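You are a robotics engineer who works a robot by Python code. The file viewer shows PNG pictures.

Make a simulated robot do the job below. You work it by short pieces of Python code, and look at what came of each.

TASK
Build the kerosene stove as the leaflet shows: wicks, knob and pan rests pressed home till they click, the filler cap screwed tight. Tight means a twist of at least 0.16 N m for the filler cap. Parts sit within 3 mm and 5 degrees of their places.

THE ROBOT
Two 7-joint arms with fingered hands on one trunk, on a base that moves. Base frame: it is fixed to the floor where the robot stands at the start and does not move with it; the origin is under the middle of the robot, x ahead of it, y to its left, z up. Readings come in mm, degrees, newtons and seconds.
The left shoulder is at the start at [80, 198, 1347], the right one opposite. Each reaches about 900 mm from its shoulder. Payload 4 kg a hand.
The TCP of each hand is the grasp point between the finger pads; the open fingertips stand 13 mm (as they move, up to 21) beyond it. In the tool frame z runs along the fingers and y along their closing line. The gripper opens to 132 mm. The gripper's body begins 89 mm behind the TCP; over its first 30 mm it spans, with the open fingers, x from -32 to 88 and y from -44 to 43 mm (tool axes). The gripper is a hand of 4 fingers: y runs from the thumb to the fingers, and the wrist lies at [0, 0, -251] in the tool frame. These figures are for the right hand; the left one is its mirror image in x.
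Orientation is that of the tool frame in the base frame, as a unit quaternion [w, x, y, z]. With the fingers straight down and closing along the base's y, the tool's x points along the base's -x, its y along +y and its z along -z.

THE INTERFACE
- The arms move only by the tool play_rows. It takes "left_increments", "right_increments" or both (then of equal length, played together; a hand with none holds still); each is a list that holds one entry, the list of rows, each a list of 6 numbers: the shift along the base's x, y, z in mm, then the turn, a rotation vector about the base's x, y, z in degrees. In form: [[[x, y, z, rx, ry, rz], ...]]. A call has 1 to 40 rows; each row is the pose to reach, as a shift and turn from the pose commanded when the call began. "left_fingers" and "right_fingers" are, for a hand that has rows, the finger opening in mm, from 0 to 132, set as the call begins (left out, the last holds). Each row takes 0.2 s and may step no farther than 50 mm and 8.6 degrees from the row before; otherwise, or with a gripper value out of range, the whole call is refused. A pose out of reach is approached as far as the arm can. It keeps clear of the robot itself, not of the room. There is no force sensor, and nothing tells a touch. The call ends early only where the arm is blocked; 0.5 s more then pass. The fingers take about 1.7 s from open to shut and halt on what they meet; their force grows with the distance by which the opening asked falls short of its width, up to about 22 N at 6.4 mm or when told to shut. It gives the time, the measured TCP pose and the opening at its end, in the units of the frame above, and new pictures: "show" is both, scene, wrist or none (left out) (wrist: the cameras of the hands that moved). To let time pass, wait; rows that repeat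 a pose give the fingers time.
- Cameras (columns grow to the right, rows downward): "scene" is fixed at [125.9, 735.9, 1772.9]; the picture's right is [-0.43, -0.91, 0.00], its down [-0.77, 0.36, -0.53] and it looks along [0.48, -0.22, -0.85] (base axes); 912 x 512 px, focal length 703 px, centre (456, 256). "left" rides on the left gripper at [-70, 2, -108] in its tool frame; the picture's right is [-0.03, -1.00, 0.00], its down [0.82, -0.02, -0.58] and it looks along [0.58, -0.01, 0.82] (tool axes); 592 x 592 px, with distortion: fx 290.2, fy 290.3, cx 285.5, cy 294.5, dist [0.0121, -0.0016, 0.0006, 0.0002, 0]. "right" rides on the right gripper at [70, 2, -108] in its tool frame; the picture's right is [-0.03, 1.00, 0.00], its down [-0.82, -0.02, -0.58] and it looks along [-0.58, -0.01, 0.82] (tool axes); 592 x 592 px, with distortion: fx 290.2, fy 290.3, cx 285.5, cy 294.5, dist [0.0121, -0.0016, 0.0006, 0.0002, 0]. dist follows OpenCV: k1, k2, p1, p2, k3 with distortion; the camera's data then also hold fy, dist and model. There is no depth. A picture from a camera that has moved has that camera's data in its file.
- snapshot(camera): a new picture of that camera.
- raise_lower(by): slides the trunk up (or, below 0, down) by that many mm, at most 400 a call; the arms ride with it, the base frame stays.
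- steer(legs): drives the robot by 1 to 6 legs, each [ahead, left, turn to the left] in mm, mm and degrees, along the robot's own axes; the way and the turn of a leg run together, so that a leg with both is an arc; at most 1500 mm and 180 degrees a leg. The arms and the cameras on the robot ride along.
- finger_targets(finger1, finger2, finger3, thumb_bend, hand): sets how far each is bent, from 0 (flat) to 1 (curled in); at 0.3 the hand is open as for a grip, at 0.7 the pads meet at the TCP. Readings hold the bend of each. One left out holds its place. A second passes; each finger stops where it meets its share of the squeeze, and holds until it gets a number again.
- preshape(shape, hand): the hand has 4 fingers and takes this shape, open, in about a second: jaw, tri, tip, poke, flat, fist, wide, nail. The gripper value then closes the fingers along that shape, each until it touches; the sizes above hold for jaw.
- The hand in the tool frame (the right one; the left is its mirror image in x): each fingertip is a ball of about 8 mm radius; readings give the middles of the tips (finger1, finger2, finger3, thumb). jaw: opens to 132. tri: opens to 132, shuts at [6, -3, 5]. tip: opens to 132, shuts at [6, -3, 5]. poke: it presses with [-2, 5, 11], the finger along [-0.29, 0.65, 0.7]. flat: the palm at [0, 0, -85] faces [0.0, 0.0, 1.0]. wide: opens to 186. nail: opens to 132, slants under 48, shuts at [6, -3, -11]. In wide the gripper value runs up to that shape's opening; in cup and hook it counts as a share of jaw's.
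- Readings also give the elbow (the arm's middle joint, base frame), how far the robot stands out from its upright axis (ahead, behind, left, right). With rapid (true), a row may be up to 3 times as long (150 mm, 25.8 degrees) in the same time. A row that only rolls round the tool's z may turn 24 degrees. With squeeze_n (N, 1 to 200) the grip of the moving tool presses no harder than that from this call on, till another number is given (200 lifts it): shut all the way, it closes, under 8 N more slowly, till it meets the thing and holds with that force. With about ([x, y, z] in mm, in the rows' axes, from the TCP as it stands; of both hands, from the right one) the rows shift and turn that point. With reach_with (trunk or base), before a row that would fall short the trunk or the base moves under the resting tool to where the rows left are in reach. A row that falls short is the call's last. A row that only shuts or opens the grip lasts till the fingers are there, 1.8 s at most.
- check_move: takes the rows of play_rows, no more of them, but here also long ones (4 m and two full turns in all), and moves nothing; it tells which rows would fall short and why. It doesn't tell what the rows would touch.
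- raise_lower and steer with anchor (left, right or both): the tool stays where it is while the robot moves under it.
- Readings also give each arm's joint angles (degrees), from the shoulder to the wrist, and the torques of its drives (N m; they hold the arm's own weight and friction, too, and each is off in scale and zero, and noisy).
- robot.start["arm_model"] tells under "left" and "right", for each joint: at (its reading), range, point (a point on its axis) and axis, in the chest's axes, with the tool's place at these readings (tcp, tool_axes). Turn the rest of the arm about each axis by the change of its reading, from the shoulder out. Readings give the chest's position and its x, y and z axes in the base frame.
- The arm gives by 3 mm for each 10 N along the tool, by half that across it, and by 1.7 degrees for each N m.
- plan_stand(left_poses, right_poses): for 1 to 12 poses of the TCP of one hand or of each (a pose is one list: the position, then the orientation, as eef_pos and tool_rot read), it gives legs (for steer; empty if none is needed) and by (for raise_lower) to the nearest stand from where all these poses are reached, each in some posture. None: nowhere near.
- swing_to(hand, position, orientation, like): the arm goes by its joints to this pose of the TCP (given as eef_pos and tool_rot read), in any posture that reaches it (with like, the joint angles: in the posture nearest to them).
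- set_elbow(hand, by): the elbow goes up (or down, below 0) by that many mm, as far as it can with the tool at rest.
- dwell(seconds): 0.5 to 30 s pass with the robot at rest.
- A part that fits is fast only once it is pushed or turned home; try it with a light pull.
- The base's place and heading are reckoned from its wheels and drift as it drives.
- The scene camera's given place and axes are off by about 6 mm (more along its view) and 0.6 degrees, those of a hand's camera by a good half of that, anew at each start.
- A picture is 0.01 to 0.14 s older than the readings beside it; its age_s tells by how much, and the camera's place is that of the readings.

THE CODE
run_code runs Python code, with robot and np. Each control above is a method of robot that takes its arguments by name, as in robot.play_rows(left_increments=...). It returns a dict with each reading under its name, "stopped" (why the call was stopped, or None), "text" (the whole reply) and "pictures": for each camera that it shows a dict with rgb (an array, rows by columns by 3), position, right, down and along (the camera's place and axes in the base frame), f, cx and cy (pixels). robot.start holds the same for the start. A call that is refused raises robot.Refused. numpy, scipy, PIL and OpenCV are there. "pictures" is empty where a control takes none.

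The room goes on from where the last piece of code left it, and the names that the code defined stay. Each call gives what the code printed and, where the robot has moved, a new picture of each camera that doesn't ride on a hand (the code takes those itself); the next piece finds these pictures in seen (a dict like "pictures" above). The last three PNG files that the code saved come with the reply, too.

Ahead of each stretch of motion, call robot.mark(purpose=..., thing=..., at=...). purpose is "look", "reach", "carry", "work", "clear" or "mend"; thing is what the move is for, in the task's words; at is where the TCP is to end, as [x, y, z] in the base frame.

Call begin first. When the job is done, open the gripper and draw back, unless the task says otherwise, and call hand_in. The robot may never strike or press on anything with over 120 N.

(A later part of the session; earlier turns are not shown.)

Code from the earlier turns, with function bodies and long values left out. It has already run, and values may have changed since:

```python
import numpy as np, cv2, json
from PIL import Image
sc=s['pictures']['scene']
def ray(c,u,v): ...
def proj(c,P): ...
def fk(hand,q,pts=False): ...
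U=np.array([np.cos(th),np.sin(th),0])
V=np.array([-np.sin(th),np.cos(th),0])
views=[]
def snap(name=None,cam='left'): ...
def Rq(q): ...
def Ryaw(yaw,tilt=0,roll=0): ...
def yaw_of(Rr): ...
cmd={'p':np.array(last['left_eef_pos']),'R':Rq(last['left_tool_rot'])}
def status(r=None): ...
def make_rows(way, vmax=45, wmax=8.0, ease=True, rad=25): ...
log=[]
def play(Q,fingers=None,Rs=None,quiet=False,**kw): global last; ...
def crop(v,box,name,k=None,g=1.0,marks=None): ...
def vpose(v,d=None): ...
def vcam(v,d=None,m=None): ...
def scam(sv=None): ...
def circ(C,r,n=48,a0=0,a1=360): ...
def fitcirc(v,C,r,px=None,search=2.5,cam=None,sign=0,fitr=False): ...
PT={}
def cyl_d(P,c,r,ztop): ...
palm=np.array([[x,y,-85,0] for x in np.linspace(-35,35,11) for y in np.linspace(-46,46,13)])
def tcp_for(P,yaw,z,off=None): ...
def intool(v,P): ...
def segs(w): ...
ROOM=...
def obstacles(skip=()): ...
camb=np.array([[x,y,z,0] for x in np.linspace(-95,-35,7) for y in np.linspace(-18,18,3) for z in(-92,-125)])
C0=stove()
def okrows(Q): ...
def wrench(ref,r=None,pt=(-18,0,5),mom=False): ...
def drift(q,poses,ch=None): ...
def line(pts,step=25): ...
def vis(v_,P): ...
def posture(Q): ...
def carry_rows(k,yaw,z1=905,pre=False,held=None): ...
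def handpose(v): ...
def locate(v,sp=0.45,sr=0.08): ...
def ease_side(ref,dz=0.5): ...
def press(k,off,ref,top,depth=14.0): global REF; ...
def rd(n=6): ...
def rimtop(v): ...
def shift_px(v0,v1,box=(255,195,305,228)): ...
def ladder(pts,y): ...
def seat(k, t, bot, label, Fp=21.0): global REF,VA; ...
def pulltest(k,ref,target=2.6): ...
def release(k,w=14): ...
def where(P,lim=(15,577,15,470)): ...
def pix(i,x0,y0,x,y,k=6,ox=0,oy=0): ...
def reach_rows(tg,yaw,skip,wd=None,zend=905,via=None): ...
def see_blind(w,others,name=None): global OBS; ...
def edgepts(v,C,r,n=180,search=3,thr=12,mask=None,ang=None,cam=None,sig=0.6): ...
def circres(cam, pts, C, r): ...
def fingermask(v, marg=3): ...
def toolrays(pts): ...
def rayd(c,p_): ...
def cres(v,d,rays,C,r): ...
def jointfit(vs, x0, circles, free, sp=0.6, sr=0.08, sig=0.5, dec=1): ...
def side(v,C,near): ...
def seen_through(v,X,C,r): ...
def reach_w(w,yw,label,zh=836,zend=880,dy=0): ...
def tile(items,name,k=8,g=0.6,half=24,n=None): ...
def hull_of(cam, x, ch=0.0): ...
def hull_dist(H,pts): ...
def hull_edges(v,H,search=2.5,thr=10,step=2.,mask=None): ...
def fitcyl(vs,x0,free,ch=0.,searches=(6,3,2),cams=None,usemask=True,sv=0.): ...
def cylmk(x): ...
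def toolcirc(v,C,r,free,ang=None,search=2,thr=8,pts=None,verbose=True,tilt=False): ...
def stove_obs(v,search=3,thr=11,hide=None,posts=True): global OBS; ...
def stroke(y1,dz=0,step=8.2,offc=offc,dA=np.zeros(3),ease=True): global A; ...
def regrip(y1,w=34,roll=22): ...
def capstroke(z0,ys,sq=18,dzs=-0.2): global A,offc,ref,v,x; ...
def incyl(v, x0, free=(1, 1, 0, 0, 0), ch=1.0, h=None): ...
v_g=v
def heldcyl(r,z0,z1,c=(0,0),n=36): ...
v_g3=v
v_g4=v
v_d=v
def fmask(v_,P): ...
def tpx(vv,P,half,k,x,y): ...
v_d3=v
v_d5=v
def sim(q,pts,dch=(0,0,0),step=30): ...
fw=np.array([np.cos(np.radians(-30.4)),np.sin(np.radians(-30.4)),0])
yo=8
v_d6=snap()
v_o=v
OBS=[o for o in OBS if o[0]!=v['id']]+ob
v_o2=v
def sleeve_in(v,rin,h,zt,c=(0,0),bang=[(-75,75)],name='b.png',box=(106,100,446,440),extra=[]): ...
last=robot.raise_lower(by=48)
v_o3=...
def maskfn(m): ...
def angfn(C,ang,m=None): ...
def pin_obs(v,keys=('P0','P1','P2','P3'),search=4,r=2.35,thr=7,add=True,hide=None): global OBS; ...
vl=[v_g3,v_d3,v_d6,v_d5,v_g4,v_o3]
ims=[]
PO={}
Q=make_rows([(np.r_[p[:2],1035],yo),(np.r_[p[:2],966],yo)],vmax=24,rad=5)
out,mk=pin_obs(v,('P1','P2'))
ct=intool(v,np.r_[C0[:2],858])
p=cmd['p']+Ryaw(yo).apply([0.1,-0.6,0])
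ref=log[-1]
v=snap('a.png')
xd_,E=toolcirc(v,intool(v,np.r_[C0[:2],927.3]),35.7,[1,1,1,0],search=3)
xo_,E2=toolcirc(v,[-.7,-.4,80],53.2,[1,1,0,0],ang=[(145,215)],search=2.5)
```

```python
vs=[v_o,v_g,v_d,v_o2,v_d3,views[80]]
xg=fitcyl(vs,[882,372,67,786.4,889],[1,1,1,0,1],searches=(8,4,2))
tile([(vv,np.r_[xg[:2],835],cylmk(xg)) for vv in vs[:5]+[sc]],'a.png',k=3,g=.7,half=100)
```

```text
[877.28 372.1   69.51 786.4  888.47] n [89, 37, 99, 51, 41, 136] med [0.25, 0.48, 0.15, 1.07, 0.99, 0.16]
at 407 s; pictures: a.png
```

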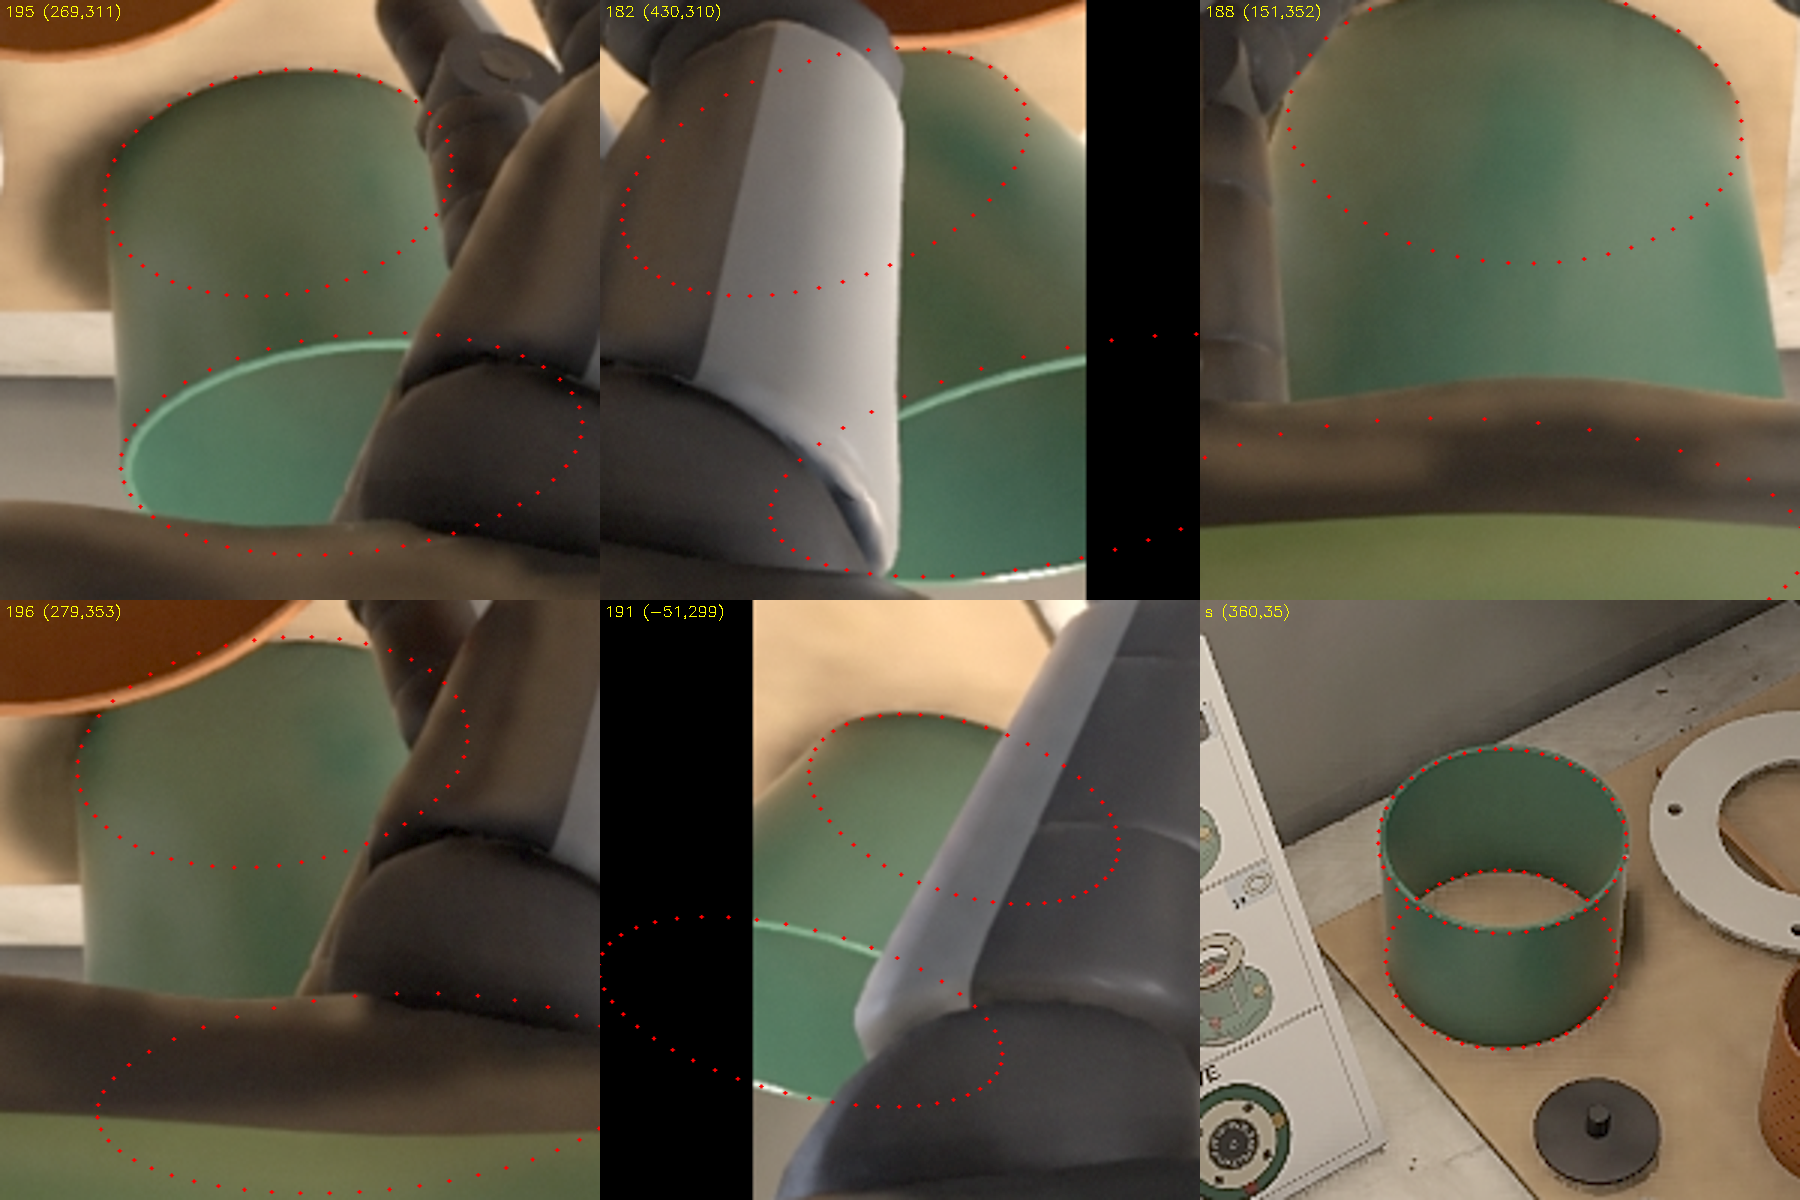

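```python
def simx(q,pts,step=25,lab=''):
    # pts: [x,y,z,yaw,fwd,dz]
    out=[]; A=np.array(last['chest axes']).T; ch0=np.array(last['chest position']); err=0
    for a,b in zip(pts[:-1],pts[1:]):
        a=np.array(a,float); b=np.array(b,float); n=max(1,int(max(np.linalg.norm((b-a)[:3]),abs(b[3]-a[3])*3,np.abs(b-a)[4:].max())/step))
        for i in range(n):
            x=a+(b-a)*(i+1)/n; ch=ch0+fw*x[4]+[0,0,x[5]]; q=drift(q,[x[:4]],ch)[0]; out.append(q); err=max(err,np.linalg.norm(A@fk('left',q)[0]+ch-x[:3]))
    D=np.array(out); z=(D[:,0]>5)&(D[:,0]<52)
    print('  %-8s err %.1f j2zone %.0f j3 %.0f..%.0f j4 min %.0f j5 max %.0f j6 max %.0f j7 %.0f..%.0f end'%(lab,err,np.where(z,D[:,1],99).min(),D[:,2].min(),D[:,2].max(),D[:,3].min(),D[:,4].max(),D[:,5].max(),D[:,6].min(),D[:,6].max()),D[-1].round(0)); return D[-1]
q0=last['left_joint angles']
for d in (25,45,65):
    print(d)
    q=simx(q0,[[596,659,916,8,0,0],[596,659,975,8,0,0],[596+.86*d,659-.5*d,975,8,d,0],[780,480,965,8,d,0],[877,372,925,8,d,0],[877,372,876,8,d,0]],lab='green')
    q=simx(q,[[877,372,876,8,d,0],[877,372,930,8,d,0],[780,470,1030,8,d,0],[690,600,1062,8,d,0],[596,659,1060,8,d,0],[596,659,918,8,d,0]],lab='place')
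    q=simx(q,[[596,659,918,8,d,0],[596,659,975,8,d,0],[740,450,940,8,d,0],[810,170,850,8,d,0],[810,170,803,8,d,0]],lab='ring')
    q=simx(q,[[810,170,803,8,d,0],[810,170,850,8,d,0],[700,420,960,8,d,0],[600,580,985,8,d,0]],lab='ringpl')
    q=simx(q,[[600,580,985,8,d,0],[660,450,930,8,d,0],[590,180,850,8,d,0],[590,180,812,8,d,0],[590,180,850,8,d,0],[640,420,930,8,d,0],[560,570,990,8,d,0],[530,590,990,8,d,0]],lab='P2')
    q=simx(q,[[530,590,990,8,d,0],[510,710,990,8,d,0]],lab='P1')
```

```text
25
  green    err 38.0 j2zone 28 j3 -25..28 j4 min 0 j5 max 160 j6 max 138 j7 -1..76 end [ 38.  82. -25.   0. 160.  66.  76.]
  place    err 21.8 j2zone 24 j3 -7..54 j4 min 25 j5 max 152 j6 max 154 j7 -17..62 end [ 80.  14.  25.  61. 137. 123.   5.]
  ring     err 13.9 j2zone 15 j3 -17..33 j4 min 6 j5 max 163 j6 max 137 j7 -4..94 end [ 17.  65. -17.   6. 163.  63.  94.]
  ringpl   err 0.4 j2zone 75 j3 -36..-20 j4 min -56 j5 max 172 j6 max 60 j7 48..95 end [ 73. 119. -35. -56. 172.  32.  48.]
  P2       err 0.0 j2zone 97 j3 -47..-36 j4 min -64 j5 max 178 j6 max 30 j7 41..117 end [ 81. 123. -39. -64. 174.  24.  41.]
  P1       err 0.0 j2zone 99 j3 -37..-30 j4 min -61 j5 max 173 j6 max 41 j7 26..37 end [ 92. 114. -30. -47. 169.  41.  26.]
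45
  green    err 12.1 j2zone 28 j3 -17..28 j4 min 6 j5 max 160 j6 max 138 j7 -1..69 end [ 40.  72. -17.   6. 160.  72.  69.]
  place    err 0.5 j2zone 73 j3 -32..-16 j4 min -52 j5 max 170 j6 max 76 j7 34..70 end [ 83. 102. -32. -36. 170.  40.  36.]
  ring     err 0.6 j2zone 66 j3 -35..-19 j4 min -46 j5 max 171 j6 max 61 j7 35..96 end [ 18.  66. -19.   5. 164.  61.  94.]
  ringpl   err 2.1 j2zone 83 j3 -41..-26 j4 min -56 j5 max 173 j6 max 53 j7 45..97 end [ 76. 121. -39. -55. 172.  31.  45.]
  P2       err 0.0 j2zone 99 j3 -52..-40 j4 min -62 j5 max 178 j6 max 29 j7 38..117 end [ 84. 125. -42. -62. 174.  24.  38.]
  P1       err 0.0 j2zone 99 j3 -40..-33 j4 min -59 j5 max 173 j6 max 42 j7 23..34 end [ 95. 115. -33. -45. 169.  42.  23.]
65
  green    err 0.5 j2zone 27 j3 -6..28 j4 min 33 j5 max 152 j6 max 138 j7 -2..60 end [ 41.  51.  -6.  33. 152.  93.  60.]
  place    err 0.3 j2zone 23 j3 -2..52 j4 min 41 j5 max 148 j6 max 159 j7 -25..56 end [ 85.  15.  20.  66. 136. 126.  -1.]
  ring     err 0.2 j2zone 11 j3 -5..29 j4 min 46 j5 max 153 j6 max 141 j7 -11..83 end [ 19.  35.  -5.  46. 153.  91.  83.]
  ringpl   err 0.3 j2zone 0 j3 1..38 j4 min 57 j5 max 147 j6 max 152 j7 -13..77 end [ 78.  -2.  38.  78. 117. 151. -13.]
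  P2       err 0.0 j2zone -17 j3 6..44 j4 min 81 j5 max 144 j6 max 156 j7 -25..81 end [ 87. -11.  44.  82. 113. 156. -25.]
  P1       err 0.0 j2zone 99 j3 31..42 j4 min 67 j5 max 123 j6 max 153 j7 -26..-25 end [ 97.  13.  31.  67. 123. 144. -25.]
at 407 s; pictures: none, as the robot has not moved
```

```python
def adopt(r):
    global last
    last=r; log.append({k:v_ for k,v_ in r.items() if k not in('pictures','text')})
    if r['stopped']: print('STOPPED',r['text'][:300])
robot.mark(purpose='clear',thing='the orange outer sleeve',at=list(map(float,cmd['p']+[0,0,62])))
play(ladder([cmd['p']+[0,0,2.2]],yo),quiet=True)
adopt(robot.preshape(shape='wide',hand='left')); status()
v=snap(); v_o6=v
p0=cmd['p'].copy(); play(ladder([p0+[0,0,12],p0+[0,0,36],p0+[0,0,56],p0+[0,0,62]],yo),fingers=156)
v=snap('a.png'); v_o7=v
ROOM['sleeve']=(C0,53.3,932.5)
out,mk=pin_obs(v,('P1','P2')); locate(v,sp=1.0); ct=intool(v,np.r_[C0[:2],932.2]); print('centre',ct)
xi,Ei=toolcirc(v,ct,50.6,[1,1,1,0],search=2); xd_,E=toolcirc(v,intool(v,np.r_[C0[:2],927.3]),35.7,[1,1,1,0],search=2.5)
```

```text
t 408.3 stop None tcp [595.3, 660.5, 915.9] err [-0.06  0.75 -1.8 ] yaw 7.8 zax [-0.01  0.11] w 162.6 bend [0.03, 0.04, 0.04, 0.21]
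   tips [[-18.4, 100.9, -10.6], [18.2, 99.6, -10.7], [18.6, -99.7, -11.8], [-19.3, -98.6, -9.8]] j [77.7, 17.1, 19.5, 63.1, 136.9, 123.8, 7.7] tq [0.71, 18.04, 15.21, 7.0, -0.23, 0.07, 0.1] chest z 1427.1
t 409.6 stop None tcp [596.9, 659.4, 977.8] err [ 1.54 -0.35 -1.9 ] yaw 7.8 zax [-0.01  0.11] w 158.2 bend [0.19, 0.19, 0.19, 0.13]
   tips [[-18.3, 86.2, -2.1], [17.9, 86.2, -2.3], [18.1, -86.8, -1.4], [-18.0, -85.9, -2.4]] j [77.7, 14.8, 29.1, 64.6, 126.8, 139.0, -2.4] tq [1.4, 18.16, 15.07, 6.15, -0.2, 0.09, 0.07] chest z 1427.1
locate [-1.61 -0.96 -1.15 -0.   -0.   -0.03] [('P1', [-0.2, 0.2]), ('P2', [0.1, -0.5])] pose-cmd [ 1.5  -0.43 -2.45]
centre [-0.75 -0.02 45.05]
[-0.39 -0.2  46.72 50.6   0.    0.  ] n 171 med 0.16
[-1.04  0.74 50.45 35.7   0.    0.  ] n 178 med 0.20
at 410 s; pictures: scene, a.png
```

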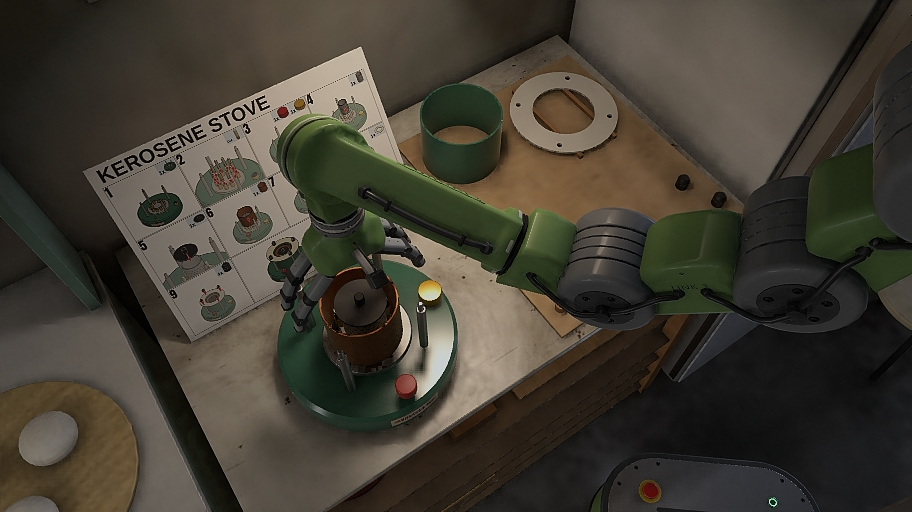

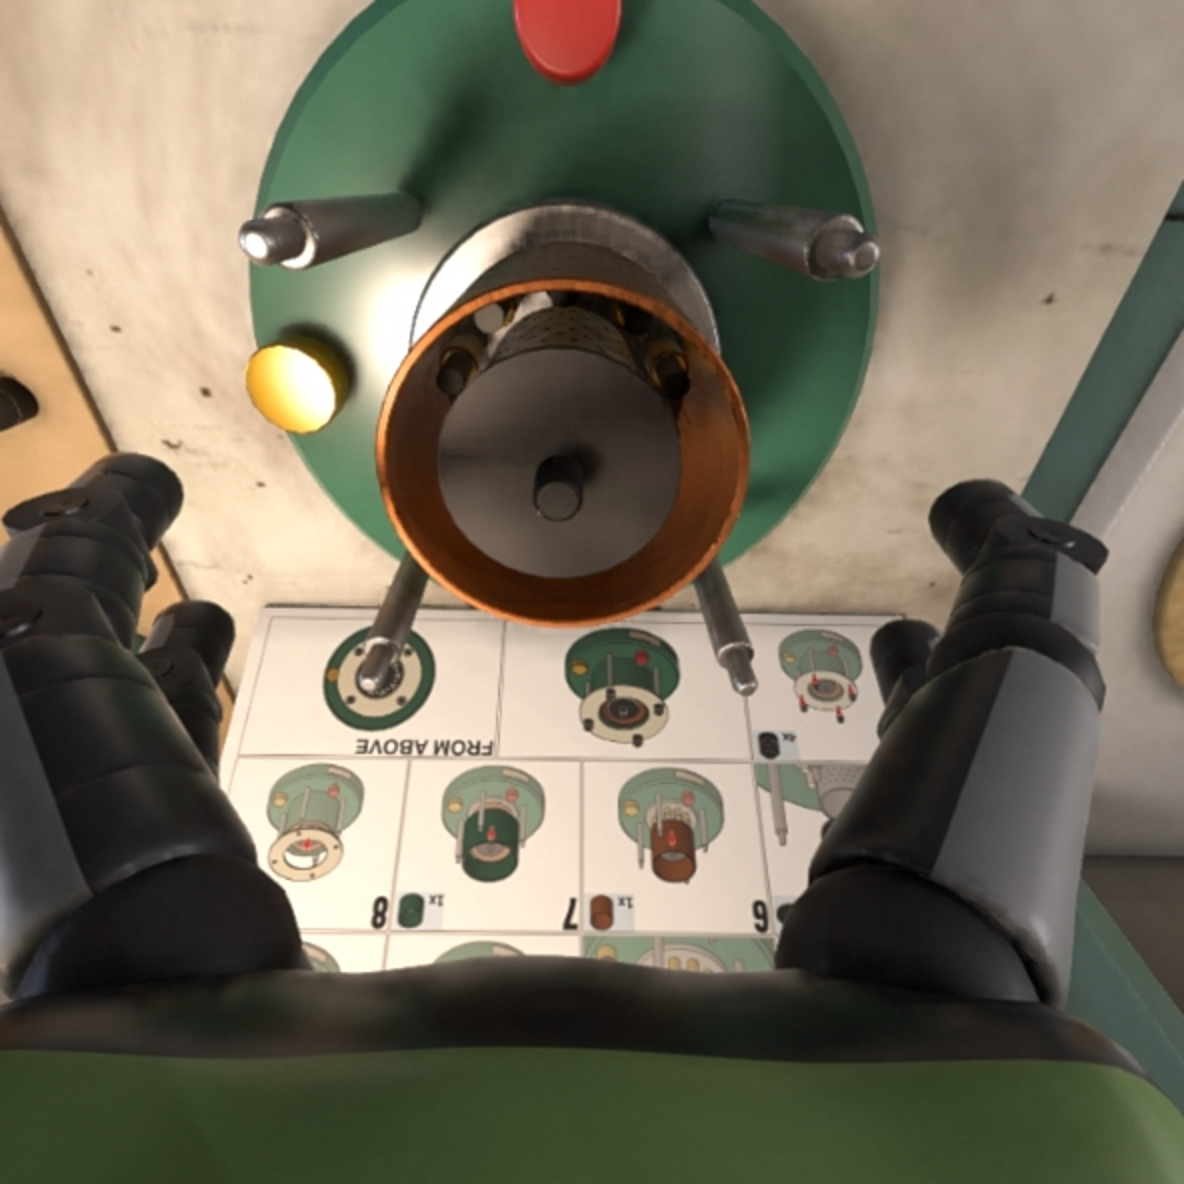

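```python
pr=snap('a.png',cam='right'); print(last['right_eef_pos'],last['right_elbow'],last['stands out'] if 'stands out' in last else '')
o,d=ray(scam(),361,47); s_=(358-o@V)/(d@V); X=o+d*s_; print('leaflet top right',X,X@U)
print([ (l['right_eef_pos'],l['robot x, y, heading']) for l in log[::60] if 'robot x, y, heading' in l])
```

```text
[343.9, -315.4, 1098.0] [136.6, -109.7, 1240.0] [514.0, 275.0, 765.0, 377.0]
leaflet top right [ 925.33  512.54 1048.14] 995.3691737695149
[([402.5, -352.3, 1004.7], [151.8, 138.5, -30.7]), ([403.4, -351.3, 1004.4], [151.8, 138.5, -30.7]), ([344.5, -316.3, 1050.5], [93.3, 175.7, -30.4]), ([344.0, -316.6, 1051.1], [93.3, 175.7, -30.4]), ([341.3, -315.9, 1049.3], [93.3, 175.7, -30.4])]
at 410 s; pictures: a.png
```

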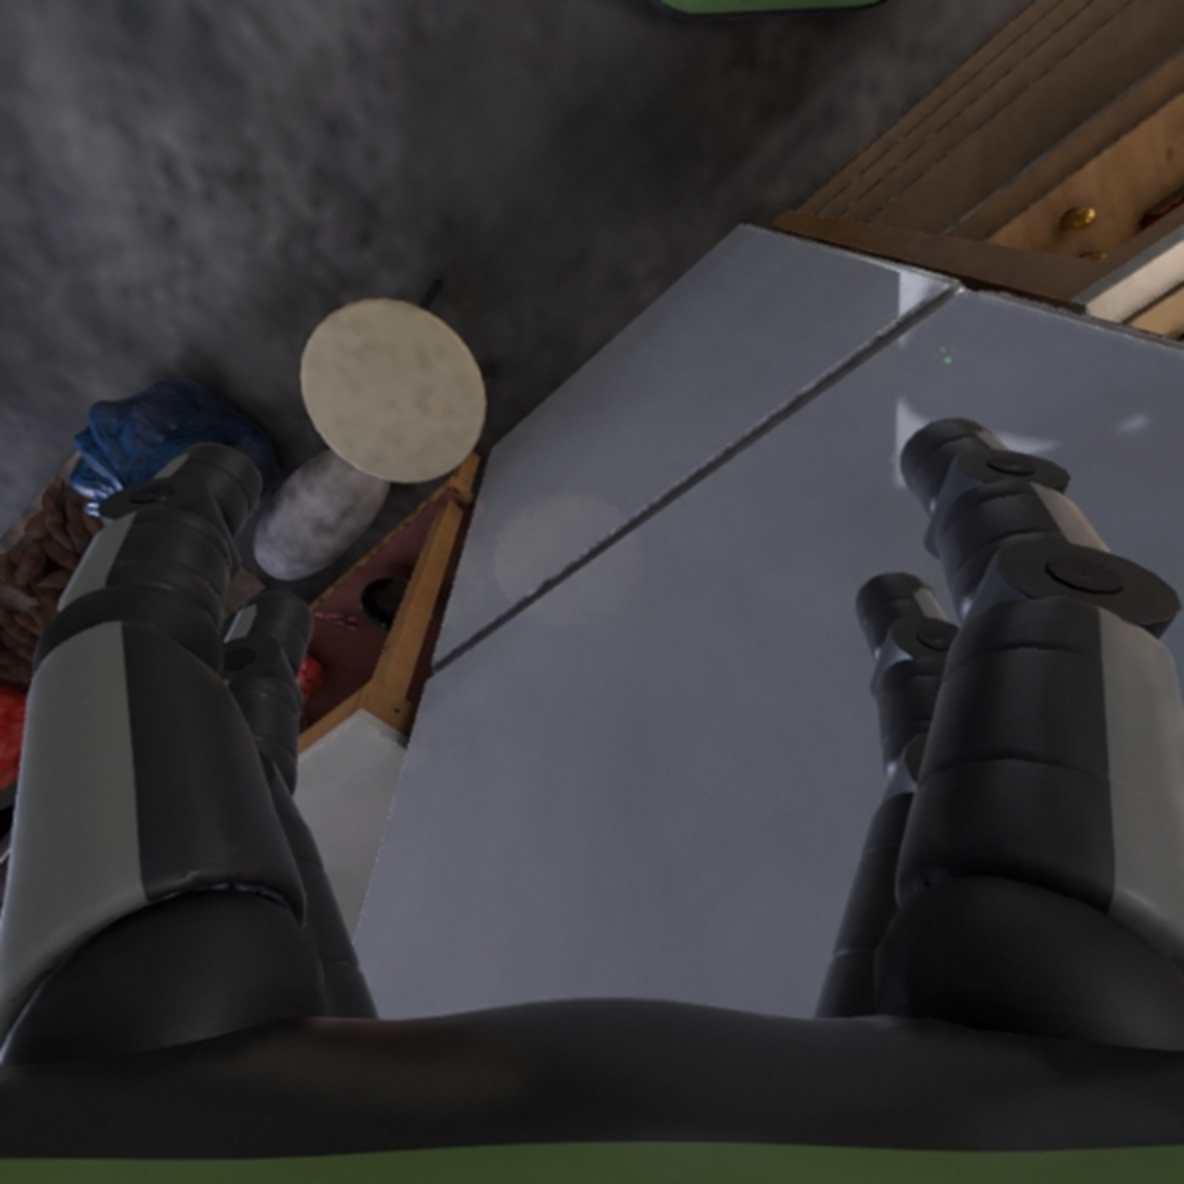

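```python
GR=np.array([877.3,372.0]); ROOM['green']=(np.r_[GR,0],69.5,891.5)
def leaf_d(P):
    u_,v_,z_=P@U,P@V,P[:,2]; a=np.array([143.,268.]); L=np.linalg.norm(a); a/=L; t=np.clip((u_-852)*a[0]+(z_-780)*a[1],0,L)
    return np.sqrt((u_-852-t*a[0])**2+(z_-780-t*a[1])**2+np.maximum(np.maximum(358-v_,v_-783),0)**2)
def rowsclear(Q,w,held=None,skip=(),n=5):
    Q=np.vstack([np.r_[cmd['p'],cmd['yaw']],Q]); Q=np.vstack([a+(b-a)*t_ for a,b in zip(Q[:-1],Q[1:]) for t_ in np.linspace(0,1,8)])
    F=np.vstack([segs(x) for x in np.atleast_1d(w)]+[palm,camb]+([held] if held is not None else [])); P=np.vstack([q[:3]+Ryaw(q[3]).apply(F[:,:3]) for q in Q]); rr=np.tile(F[:,3],len(Q))
    d={k_:(cyl_d(P,*o)-rr).min() for k_,o in obstacles(skip).items()}; d['leaflet']=(leaf_d(P)-rr).min()
    return sorted((round(float(x),1),k_) for k_,x in d.items())[:n]
robot.mark(purpose='reach',thing='the green casing',at=[877.0,372.0,878.0])
pb=np.array(last['left_eef_pos']); off_=cmd['p']-pb; xyh0=last['robot x, y, heading']
adopt(robot.steer(legs=[[68,0,0]])); print(xyh0,last['robot x, y, heading'],last['chest position'],np.array(last['left_eef_pos'])-pb,yaw_of(Rq(last['left_tool_rot'])))
v=snap('a.png'); v_b=v
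```

```text
[93.3, 175.7, -30.4] [152.3, 142.3, -30.6] [159.8, 137.2, 1426.4] [ 60.8 -35.2   0.5] 7.910325737063311
at 411 s; pictures: scene, a.png
```

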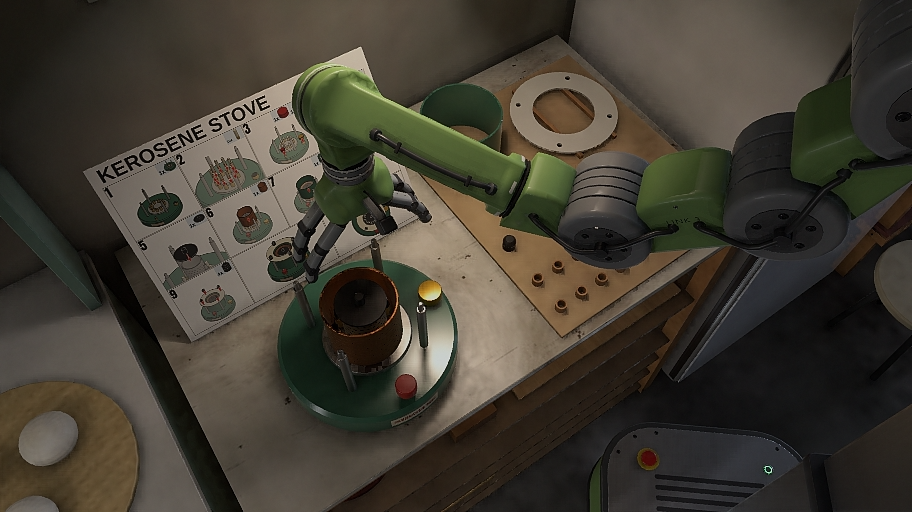

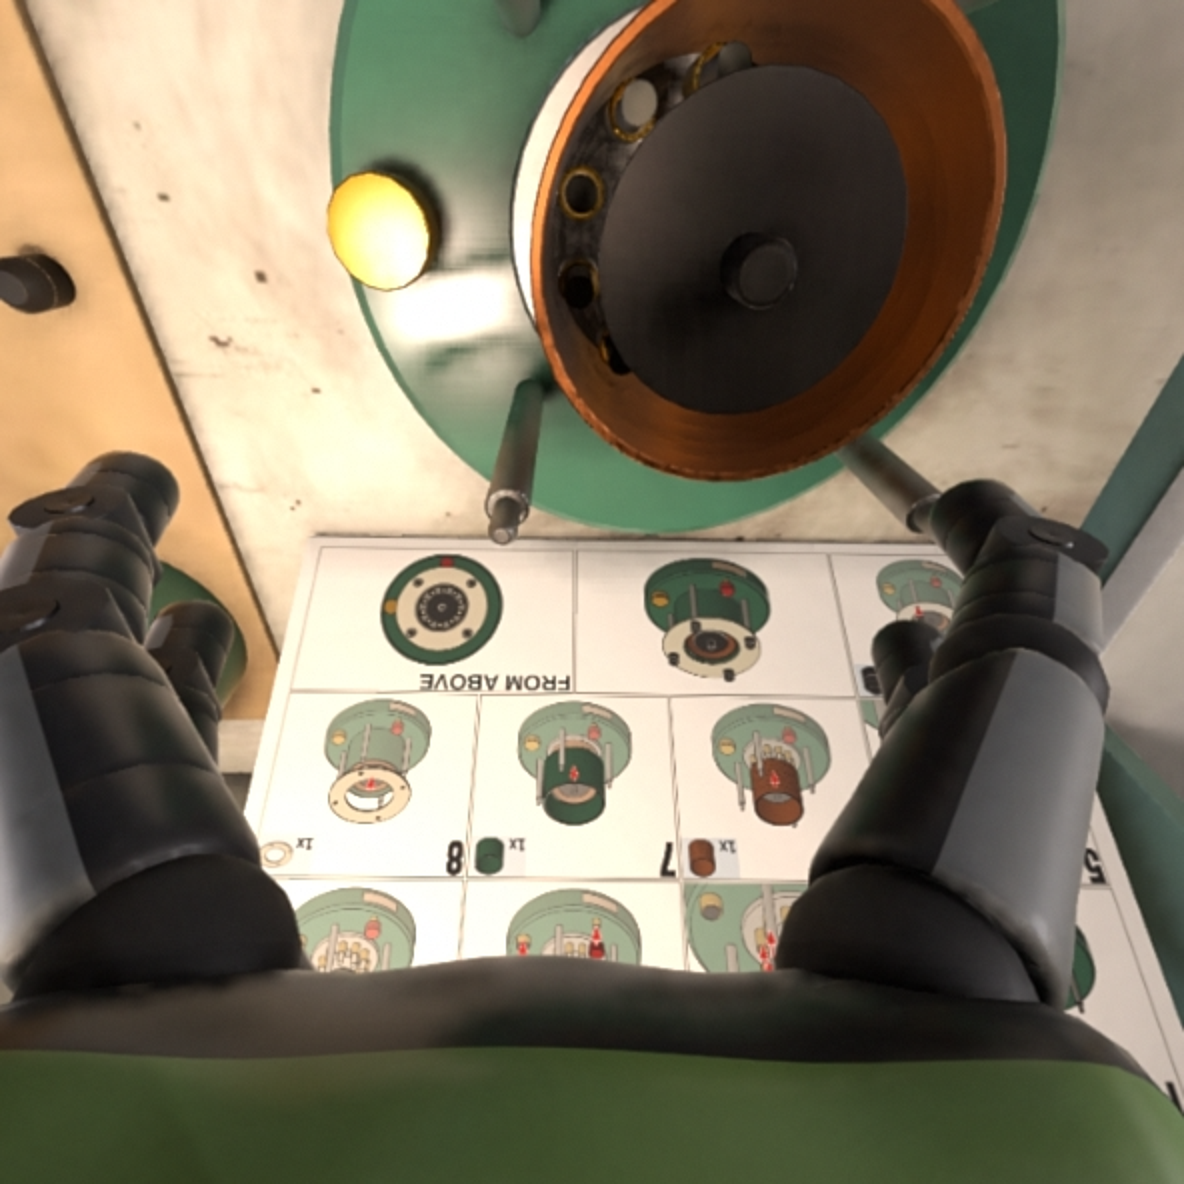

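```python
cmd['p']=cmd['p']+[60.7,-35.2,0]; cmd['yaw']=7.8; cmd['R']=Ryaw(7.8)
v=v_o7; out,mk=pin_obs(v,('P0','P1','P2','P3')); locate(v,sp=1.0)
pc_=vpose(v); xi,_=toolcirc(v,intool(v,np.r_[C0[:2],931]),50.6,[1,1,1,0],search=2); OW=pc_[0]+pc_[1].apply(xi[:3]); xd_,_=toolcirc(v,intool(v,np.r_[C0[:2],927]),35.7,[1,1,1,0],search=2.5); DW=pc_[0]+pc_[1].apply(xd_[:3]); print('orange',OW,'disc',DW)
v=v_b; xi,E=toolcirc(v,intool(v,OW),50.6,[1,1,1,0],search=4); xi,E=toolcirc(v,xi[:3],50.6,[1,1,1,0],search=1.5); xd_,E2=toolcirc(v,intool(v,DW),35.7,[1,1,1,0],search=4); xd_,E2=toolcirc(v,xd_[:3],35.7,[1,1,1,0],search=1.5)
pb_=vpose(v); print('odo corr',OW-(pb_[0]+pb_[1].apply(xi[:3])),DW-(pb_[0]+pb_[1].apply(xd_[:3])),'pose-cmd',pb_[0]-cmd['p'])
yg=8; tg=np.r_[GR+[-1,0],915]
way=[(np.array([700,540,975.]),yg),(np.array([800,385,955.]),yg),(np.r_[tg[:2]+[-8,-2],930],yg),(tg,yg)]
Q=make_rows(way,rad=30); print(len(Q),rowsclear(Q,[156]),okrows(Q),posture(np.vstack([Q,np.r_[tg[:2],875,yg]])))
```

```text
locate [-1.54 -0.89 -0.64 -0.02 -0.03  0.02] [('P0', [0.2, -0.2]), ('P1', [-0.6, -0.1]), ('P2', [0.2, -0.6]), ('P3', [0.2, 1.2])] pose-cmd [-59.13  34.85  -1.94]
[-0.39 -0.2  46.72 50.6   0.    0.  ] n 171 med 0.14
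[-1.05  0.73 50.42 35.7   0.    0.  ] n 178 med 0.20
orange [596.54 659.57 931.04] disc [596.01 658.56 927.34]
[-56.41 -42.02  41.44  50.6    0.     0.  ] n 116 med 0.35
[-56.29 -42.09  41.37  50.6    0.     0.  ] n 131 med 0.38
[-56.78 -43.39  49.85  35.7    0.     0.  ] n 173 med 0.20
[-56.78 -43.4   49.86  35.7    0.     0.  ] n 177 med 0.17
odo corr [-1.16  0.96 -6.46] [-1.   -1.29 -1.69] pose-cmd [ 3.33  0.02 -1.11]
10 [(7.7, 'P3'), (17.8, 'green'), (17.9, 'P0'), (30.3, 'leaflet'), (31.5, 'sleeve')] ok zone j1-3 [50. 14. 24.] | j4 min 37 j6 max 142 j7 -1..58 | end [ 41.  47.  -4.  37. 151.  96.  58.]
at 411 s; pictures: scene
```

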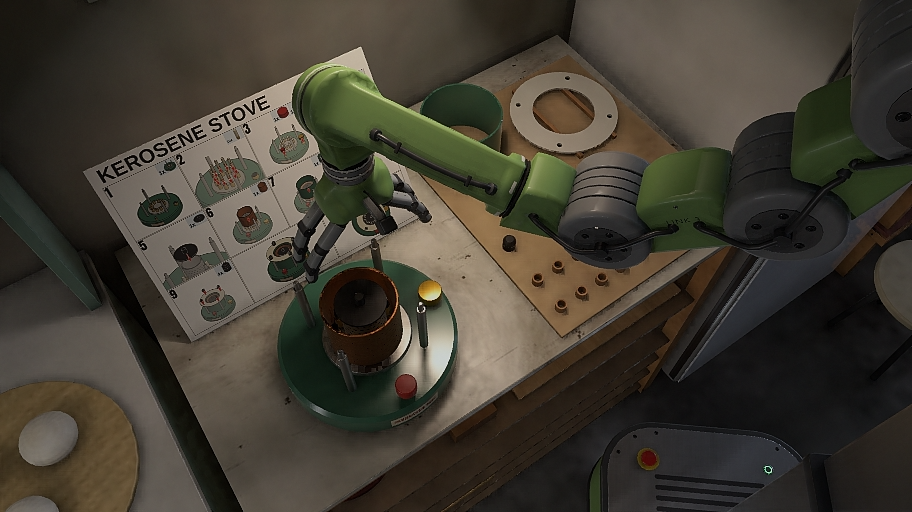

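```python
Q=make_rows([(np.array([700,540,980.]),yg),(np.array([800,385,955.]),yg),(np.r_[tg[:2]+[-8,-2],930],yg),(tg,yg)],rad=30)
play(Q); v=snap('a.png'); v_gr=v
zb=intool(v,np.r_[GR,786.4])[2]; c_=intool(v,np.r_[GR,786.4])
xb,Eb=toolcirc(v,c_,66.7,[1,1,0,1],ang=[(-110,110)],search=5); xb,Eb=toolcirc(v,xb[:3],xb[3],[1,1,0,1],ang=[(-110,110)],search=2)
xi,Ei=toolcirc(v,[xb[0],xb[1],zb-104.5],xb[3],[1,1,1,0],search=2.5); xi,Ei=toolcirc(v,xi[:3],xb[3],[1,1,1,0],search=1.3)
xo_,Eo=toolcirc(v,xi[:3],xb[3]+2.6,[0,0,0,1],search=1.3)
crop(v,(116,80,446,380),'b.png',g=.8,marks=[Eb,Ei,(Eo,(255,255,0))]); print('height',zb-xi[2])
```

```text
t 413.7 stop None tcp [875.6, 373.1, 914.9] err [-0.7  1.1 -0.1] yaw 7.9 zax [-0.11 -0.12] w 157.1 bend [0.19, 0.19, 0.19, 0.12]
   tips [[-18.3, 86.2, -2.1], [17.9, 86.2, -2.3], [18.1, -86.8, -1.4], [-17.8, -86.2, -3.2]] j [41.2, 42.7, 2.0, 43.9, 145.6, 107.7, 52.9] tq [1.27, 23.53, 15.73, 6.53, -0.07, -0.01, 0.09] chest z 1427.0
[  1.15   0.68 128.1   67.07   0.     0.  ] n 76 med 0.10
[  1.15   0.67 128.1   67.08   0.     0.  ] n 74 med 0.10
[ 0.66  0.92 23.03 67.08  0.    0.  ] n 126 med 0.36
[ 0.57  1.02 22.91 67.08  0.    0.  ] n 128 med 0.26
[ 0.57  1.02 22.91 69.66  0.    0.  ] n 134 med 0.58
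height 105.19846765180418
at 414 s; pictures: scene, a.png, b.png
```

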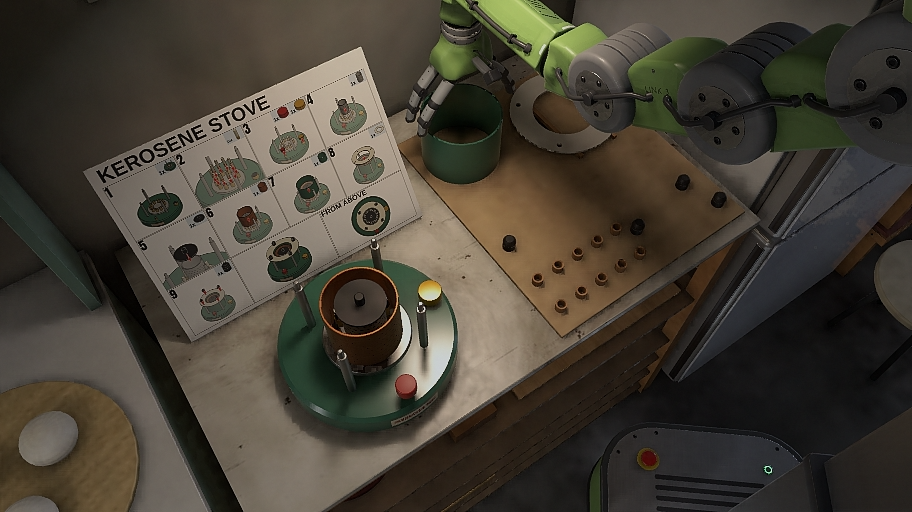

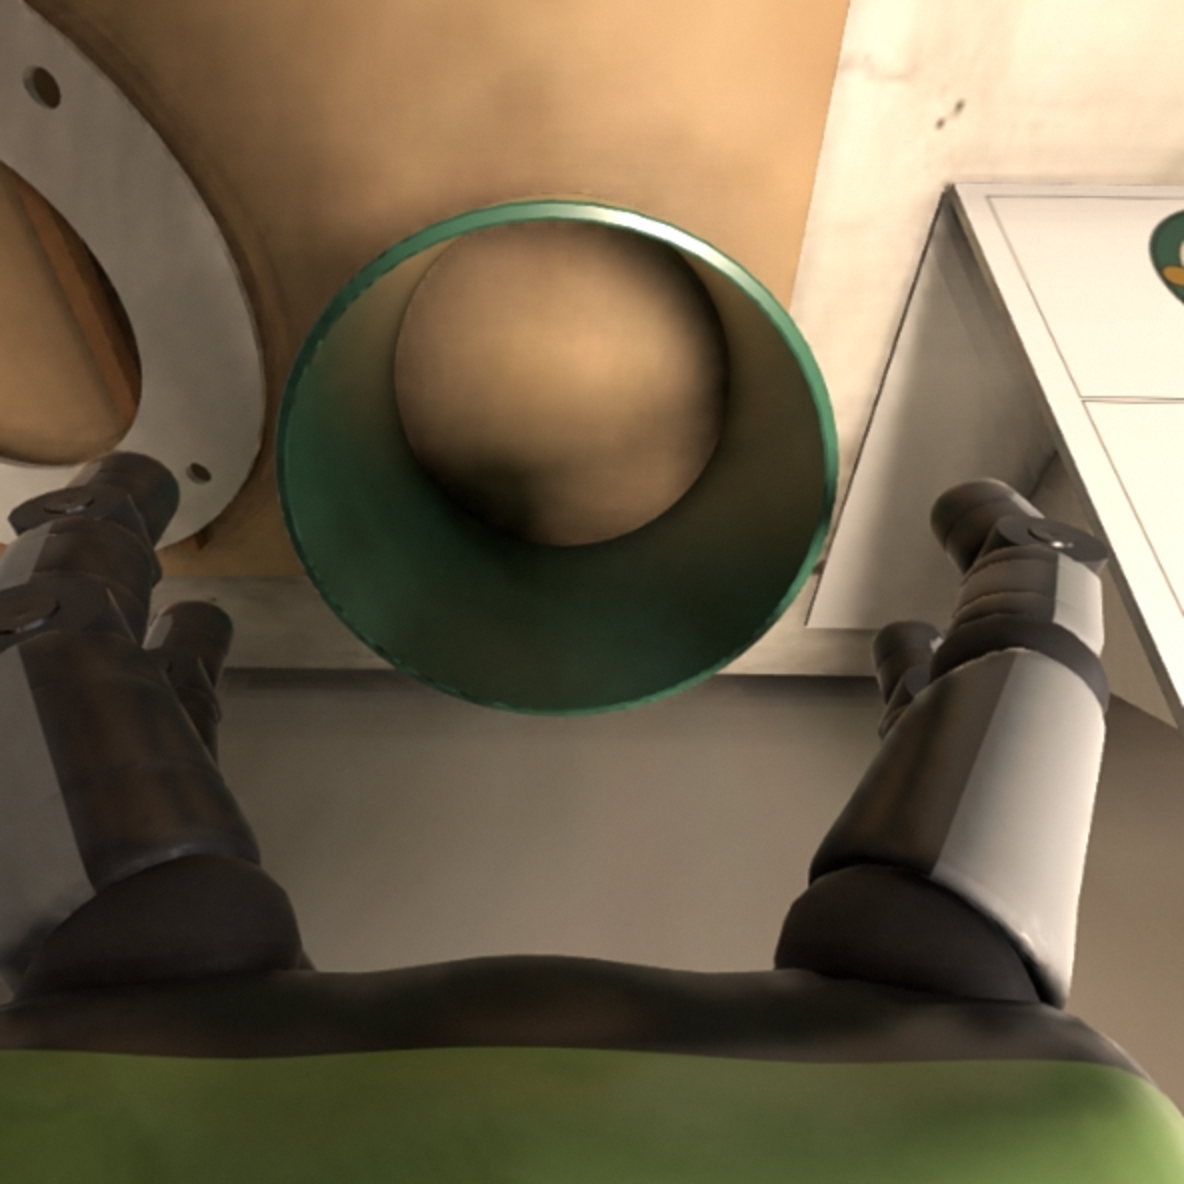

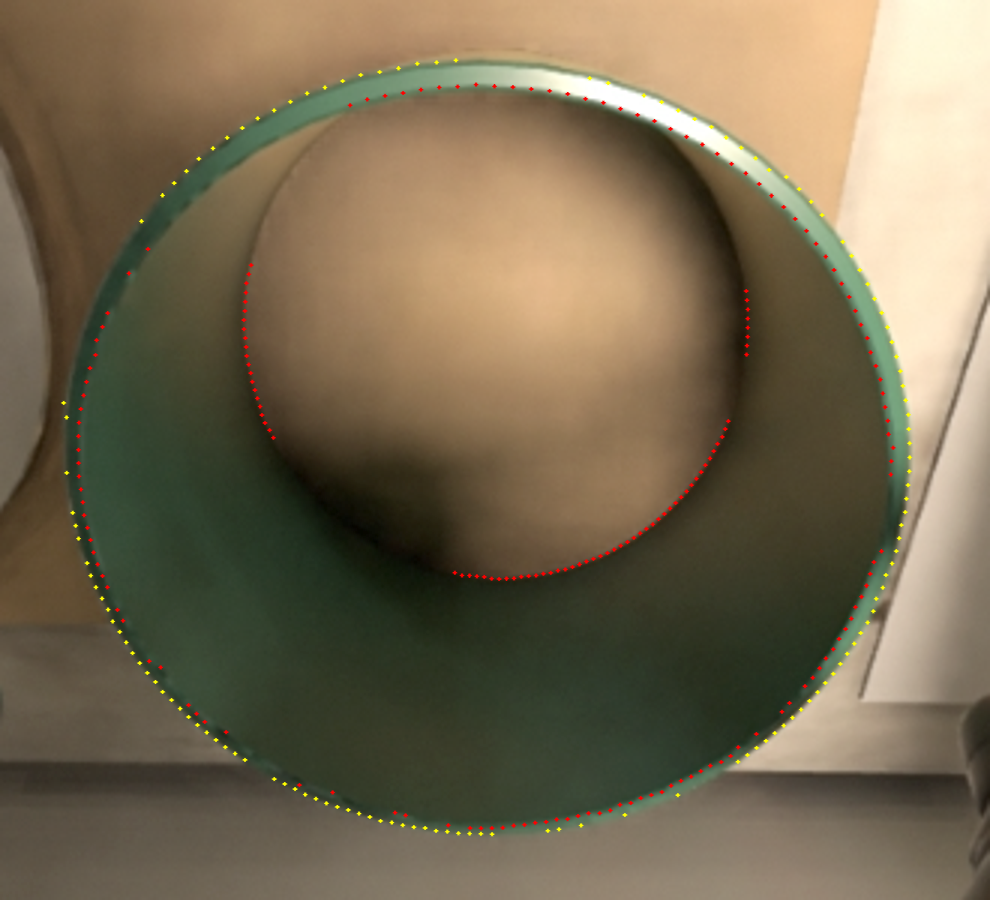

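```python
p=cmd['p']+Ryaw(yg).apply([0.7,0.9,0])
play(ladder([p+[0,0,-12],p+[0,0,-25],p+[0,0,-31],p+[0,0,-33]],yg),fingers=150); ref=log[-1]
play(ladder([cmd['p']],yg),fingers=112,squeeze_n=20); print(wrench(ref,pt=(0,0,5)))
v=snap(); v_gr2=v
xi,xb=sleeve_in(v,67.0,105,-10,box=(56,60,506,440),bang=[(-100,100)])
```

```text
t 415.5 stop None tcp [876.7, 372.4, 881.6] err [-0.42  1.19 -0.4 ] yaw 8.0 zax [ 0.12 -0.11] w 150.2 bend [0.22, 0.22, 0.23, 0.18]
   tips [[-18.1, 82.9, -0.3], [18.3, 83.4, 0.8], [17.7, -82.4, 0.3], [-17.4, -83.0, 0.2]] j [41.1, 47.2, -3.2, 37.2, 150.5, 97.2, 57.8] tq [0.53, 23.83, 15.45, 6.23, -0.17, 0.13, 0.08] chest z 1427.0
t 416.8 stop None tcp [876.7, 372.1, 881.9] err [-0.42  0.89 -0.1 ] yaw 7.9 zax [ 0.02 -0.23] w 126.4 bend [0.32, 0.32, 0.3, 0.32]
   tips [[-18.0, 70.5, 5.4], [17.3, 71.4, 4.5], [18.5, -74.9, 4.1], [-18.6, -74.7, 3.9]] j [41.2, 47.2, -3.2, 37.2, 150.7, 97.3, 57.7] tq [1.17, 22.79, 14.9, 6.03, -0.58, -0.11, 0.11] chest z 1427.0
[ 0.31 -1.55  1.56]
[  0.14  -0.26 -10.79  67.     0.     0.  ] n 107 med 0.36
[-0.49 -1.9  94.21 67.    0.    0.  ] n 56 med 0.18
at 417 s; pictures: scene, b.png
```

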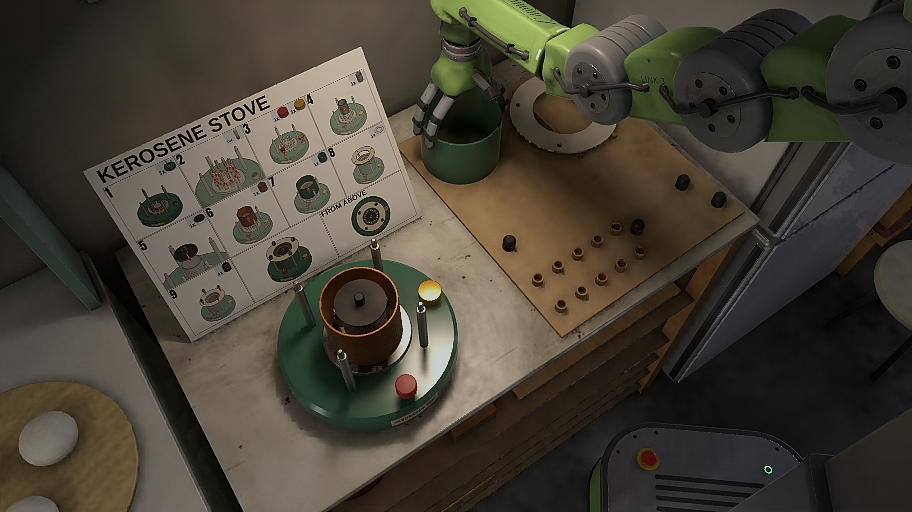

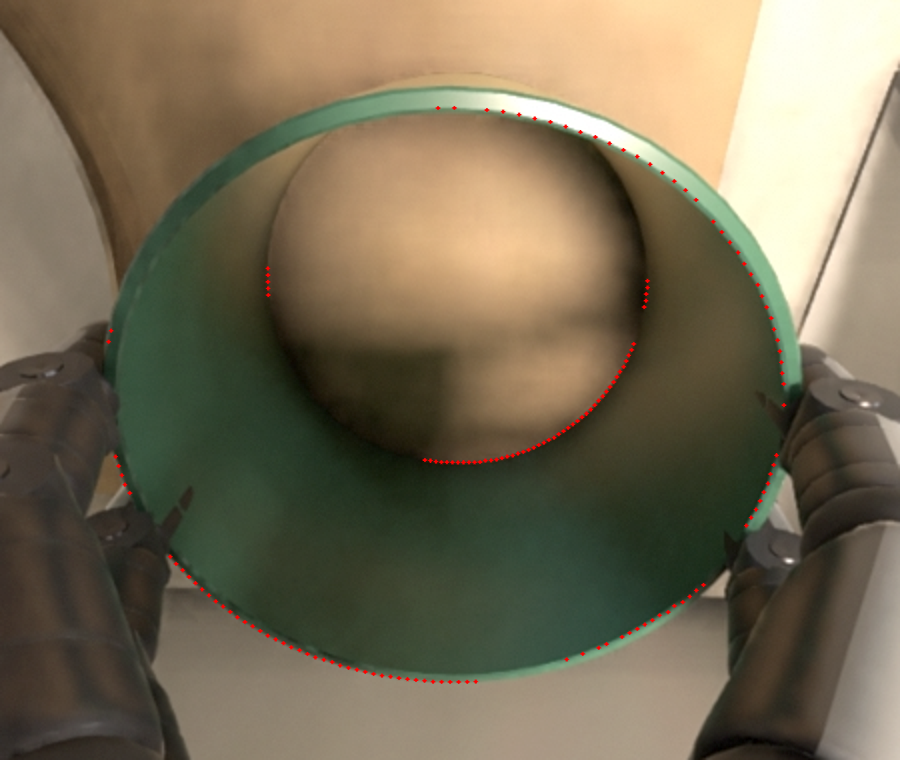

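```python
ROOM.pop('green',None); hgr=heldcyl(69.7,-10,97,(0,-1.8),n=72); p0=cmd['p'].copy()
tg=tcp_for(C0,yg,1064,[-.3,-1.8,0])+[-1.8,.8,0]
way=[(np.r_[p0[:2],925],yg),(np.array([800,375,985.]),yg),(np.array([740,470,1050.]),yg),(np.array([690,570,1069.]),yg),(np.array([630,630,1068.]),yg),(tg,yg)]
Q=make_rows(way,rad=35,vmax=34); pc=rowsclear(Q,[130],held=hgr); ok=okrows(Q); print(len(Q),pc,ok,posture(Q)); print(Q[:4].round(0))
```

```text
17 [(12.2, 'P3'), (15.0, 'P1'), (15.9, 'P2'), (16.1, 'P0'), (27.6, 'dknob')] ok zone j1-3 [50. 11. 36.] | j4 min 40 j6 max 163 j7 -25..56 | end [ 86.   6.  55.  54. 112. 157. -25.]
[[877. 371. 897.   8.]
 [871. 371. 924.   8.]
 [848. 373. 947.   8.]
 [822. 374. 968.   8.]]
at 417 s; pictures: scene
```

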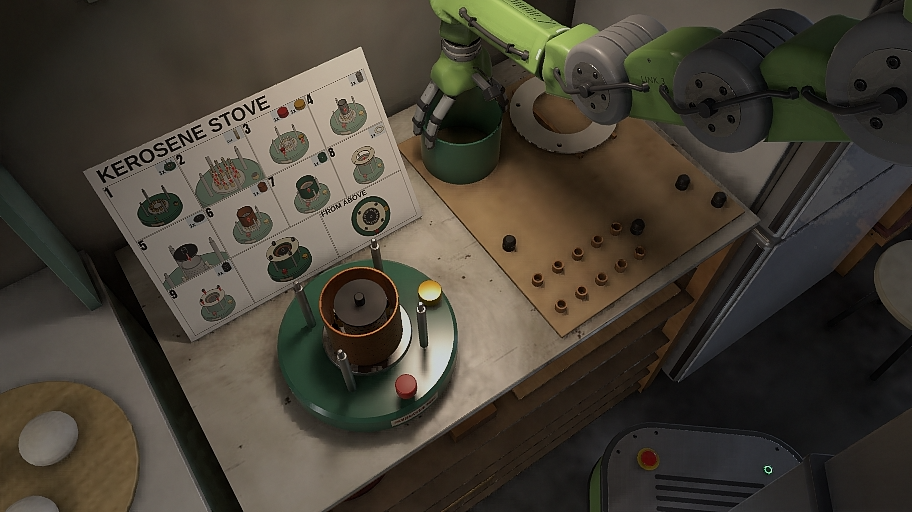

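```python
robot.mark(purpose='carry',thing='the green casing',at=list(map(float,np.r_[tg[:2],925])))
play(ladder([p0+[0,0,6],p0+[0,0,20],p0+[-2,0,38]],yg),quiet=True); print(wrench(ref,pt=(0,0,5)),last['left_fingertips'])
v=snap(); xi,xb=sleeve_in(v,67.0,105,-10,box=(56,60,506,440),bang=[(-100,100)])
way=[(np.array([822,378,985.]),yg),(np.array([768,470,1048.]),yg),(np.array([715,580,1068.]),yg),(np.array([645,642,1067.]),yg),(tg,yg)]
Q=make_rows(way,rad=35,vmax=32); pc=rowsclear(Q,[130],held=hgr,n=7); ok=okrows(Q); print(len(Q),pc,ok,posture(Q))
if ok=='ok' and pc[0][0]>9 and xi[2]<-7 and np.hypot(xb[0],xb[1]+1.8)<3.5:
    play(Q); ref=log[-1]; v=snap('a.png'); v_gr3=v
    xi,xb=sleeve_in(v,67.0,105,xi[2],box=(56,60,506,440),bang=[(-100,100)])
```

```text
[ 1.76  0.26 -1.44] [[-18.0, 70.5, 5.4], [17.5, 69.9, 4.5], [18.5, -74.9, 4.1], [-18.6, -74.7, 3.9]]
[ -0.39  -0.19 -10.59  67.     0.     0.  ] n 106 med 0.44
[-0.76 -2.37 94.41 67.    0.    0.  ] n 101 med 0.13
17 [(12.5, 'P3'), (14.8, 'P0'), (15.0, 'P1'), (15.9, 'P2'), (26.2, 'leaflet'), (26.5, 'dknob'), (35.4, 'sleeve')] ok zone j1-3 [51. 17. 33.] | j4 min 49 j6 max 158 j7 -25..49 | end [ 86.   6.  56.  54. 112. 157. -25.]
t 421.8 stop None tcp [592.6, 659.8, 1065.0] err [-2.26  1.46  1.  ] yaw 7.9 zax [0. 0.] w 126.6 bend [0.32, 0.32, 0.3, 0.32]
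   tips [[-18.2, 72.1, 5.3], [17.9, 70.6, 4.7], [18.6, -72.9, 3.3], [-17.4, -75.1, 3.2]] j [85.9, 6.1, 56.5, 53.5, 112.4, 156.8, -25.1] tq [0.41, 19.48, 17.86, 6.73, -0.18, 0.08, 0.16] chest z 1427.2
[  1.05  -0.44 -10.64  67.     0.     0.  ] n 130 med 0.48
[-0.17 -0.84 94.36 67.    0.    0.  ] n 95 med 0.17
at 422 s; pictures: scene, a.png, b.png
```

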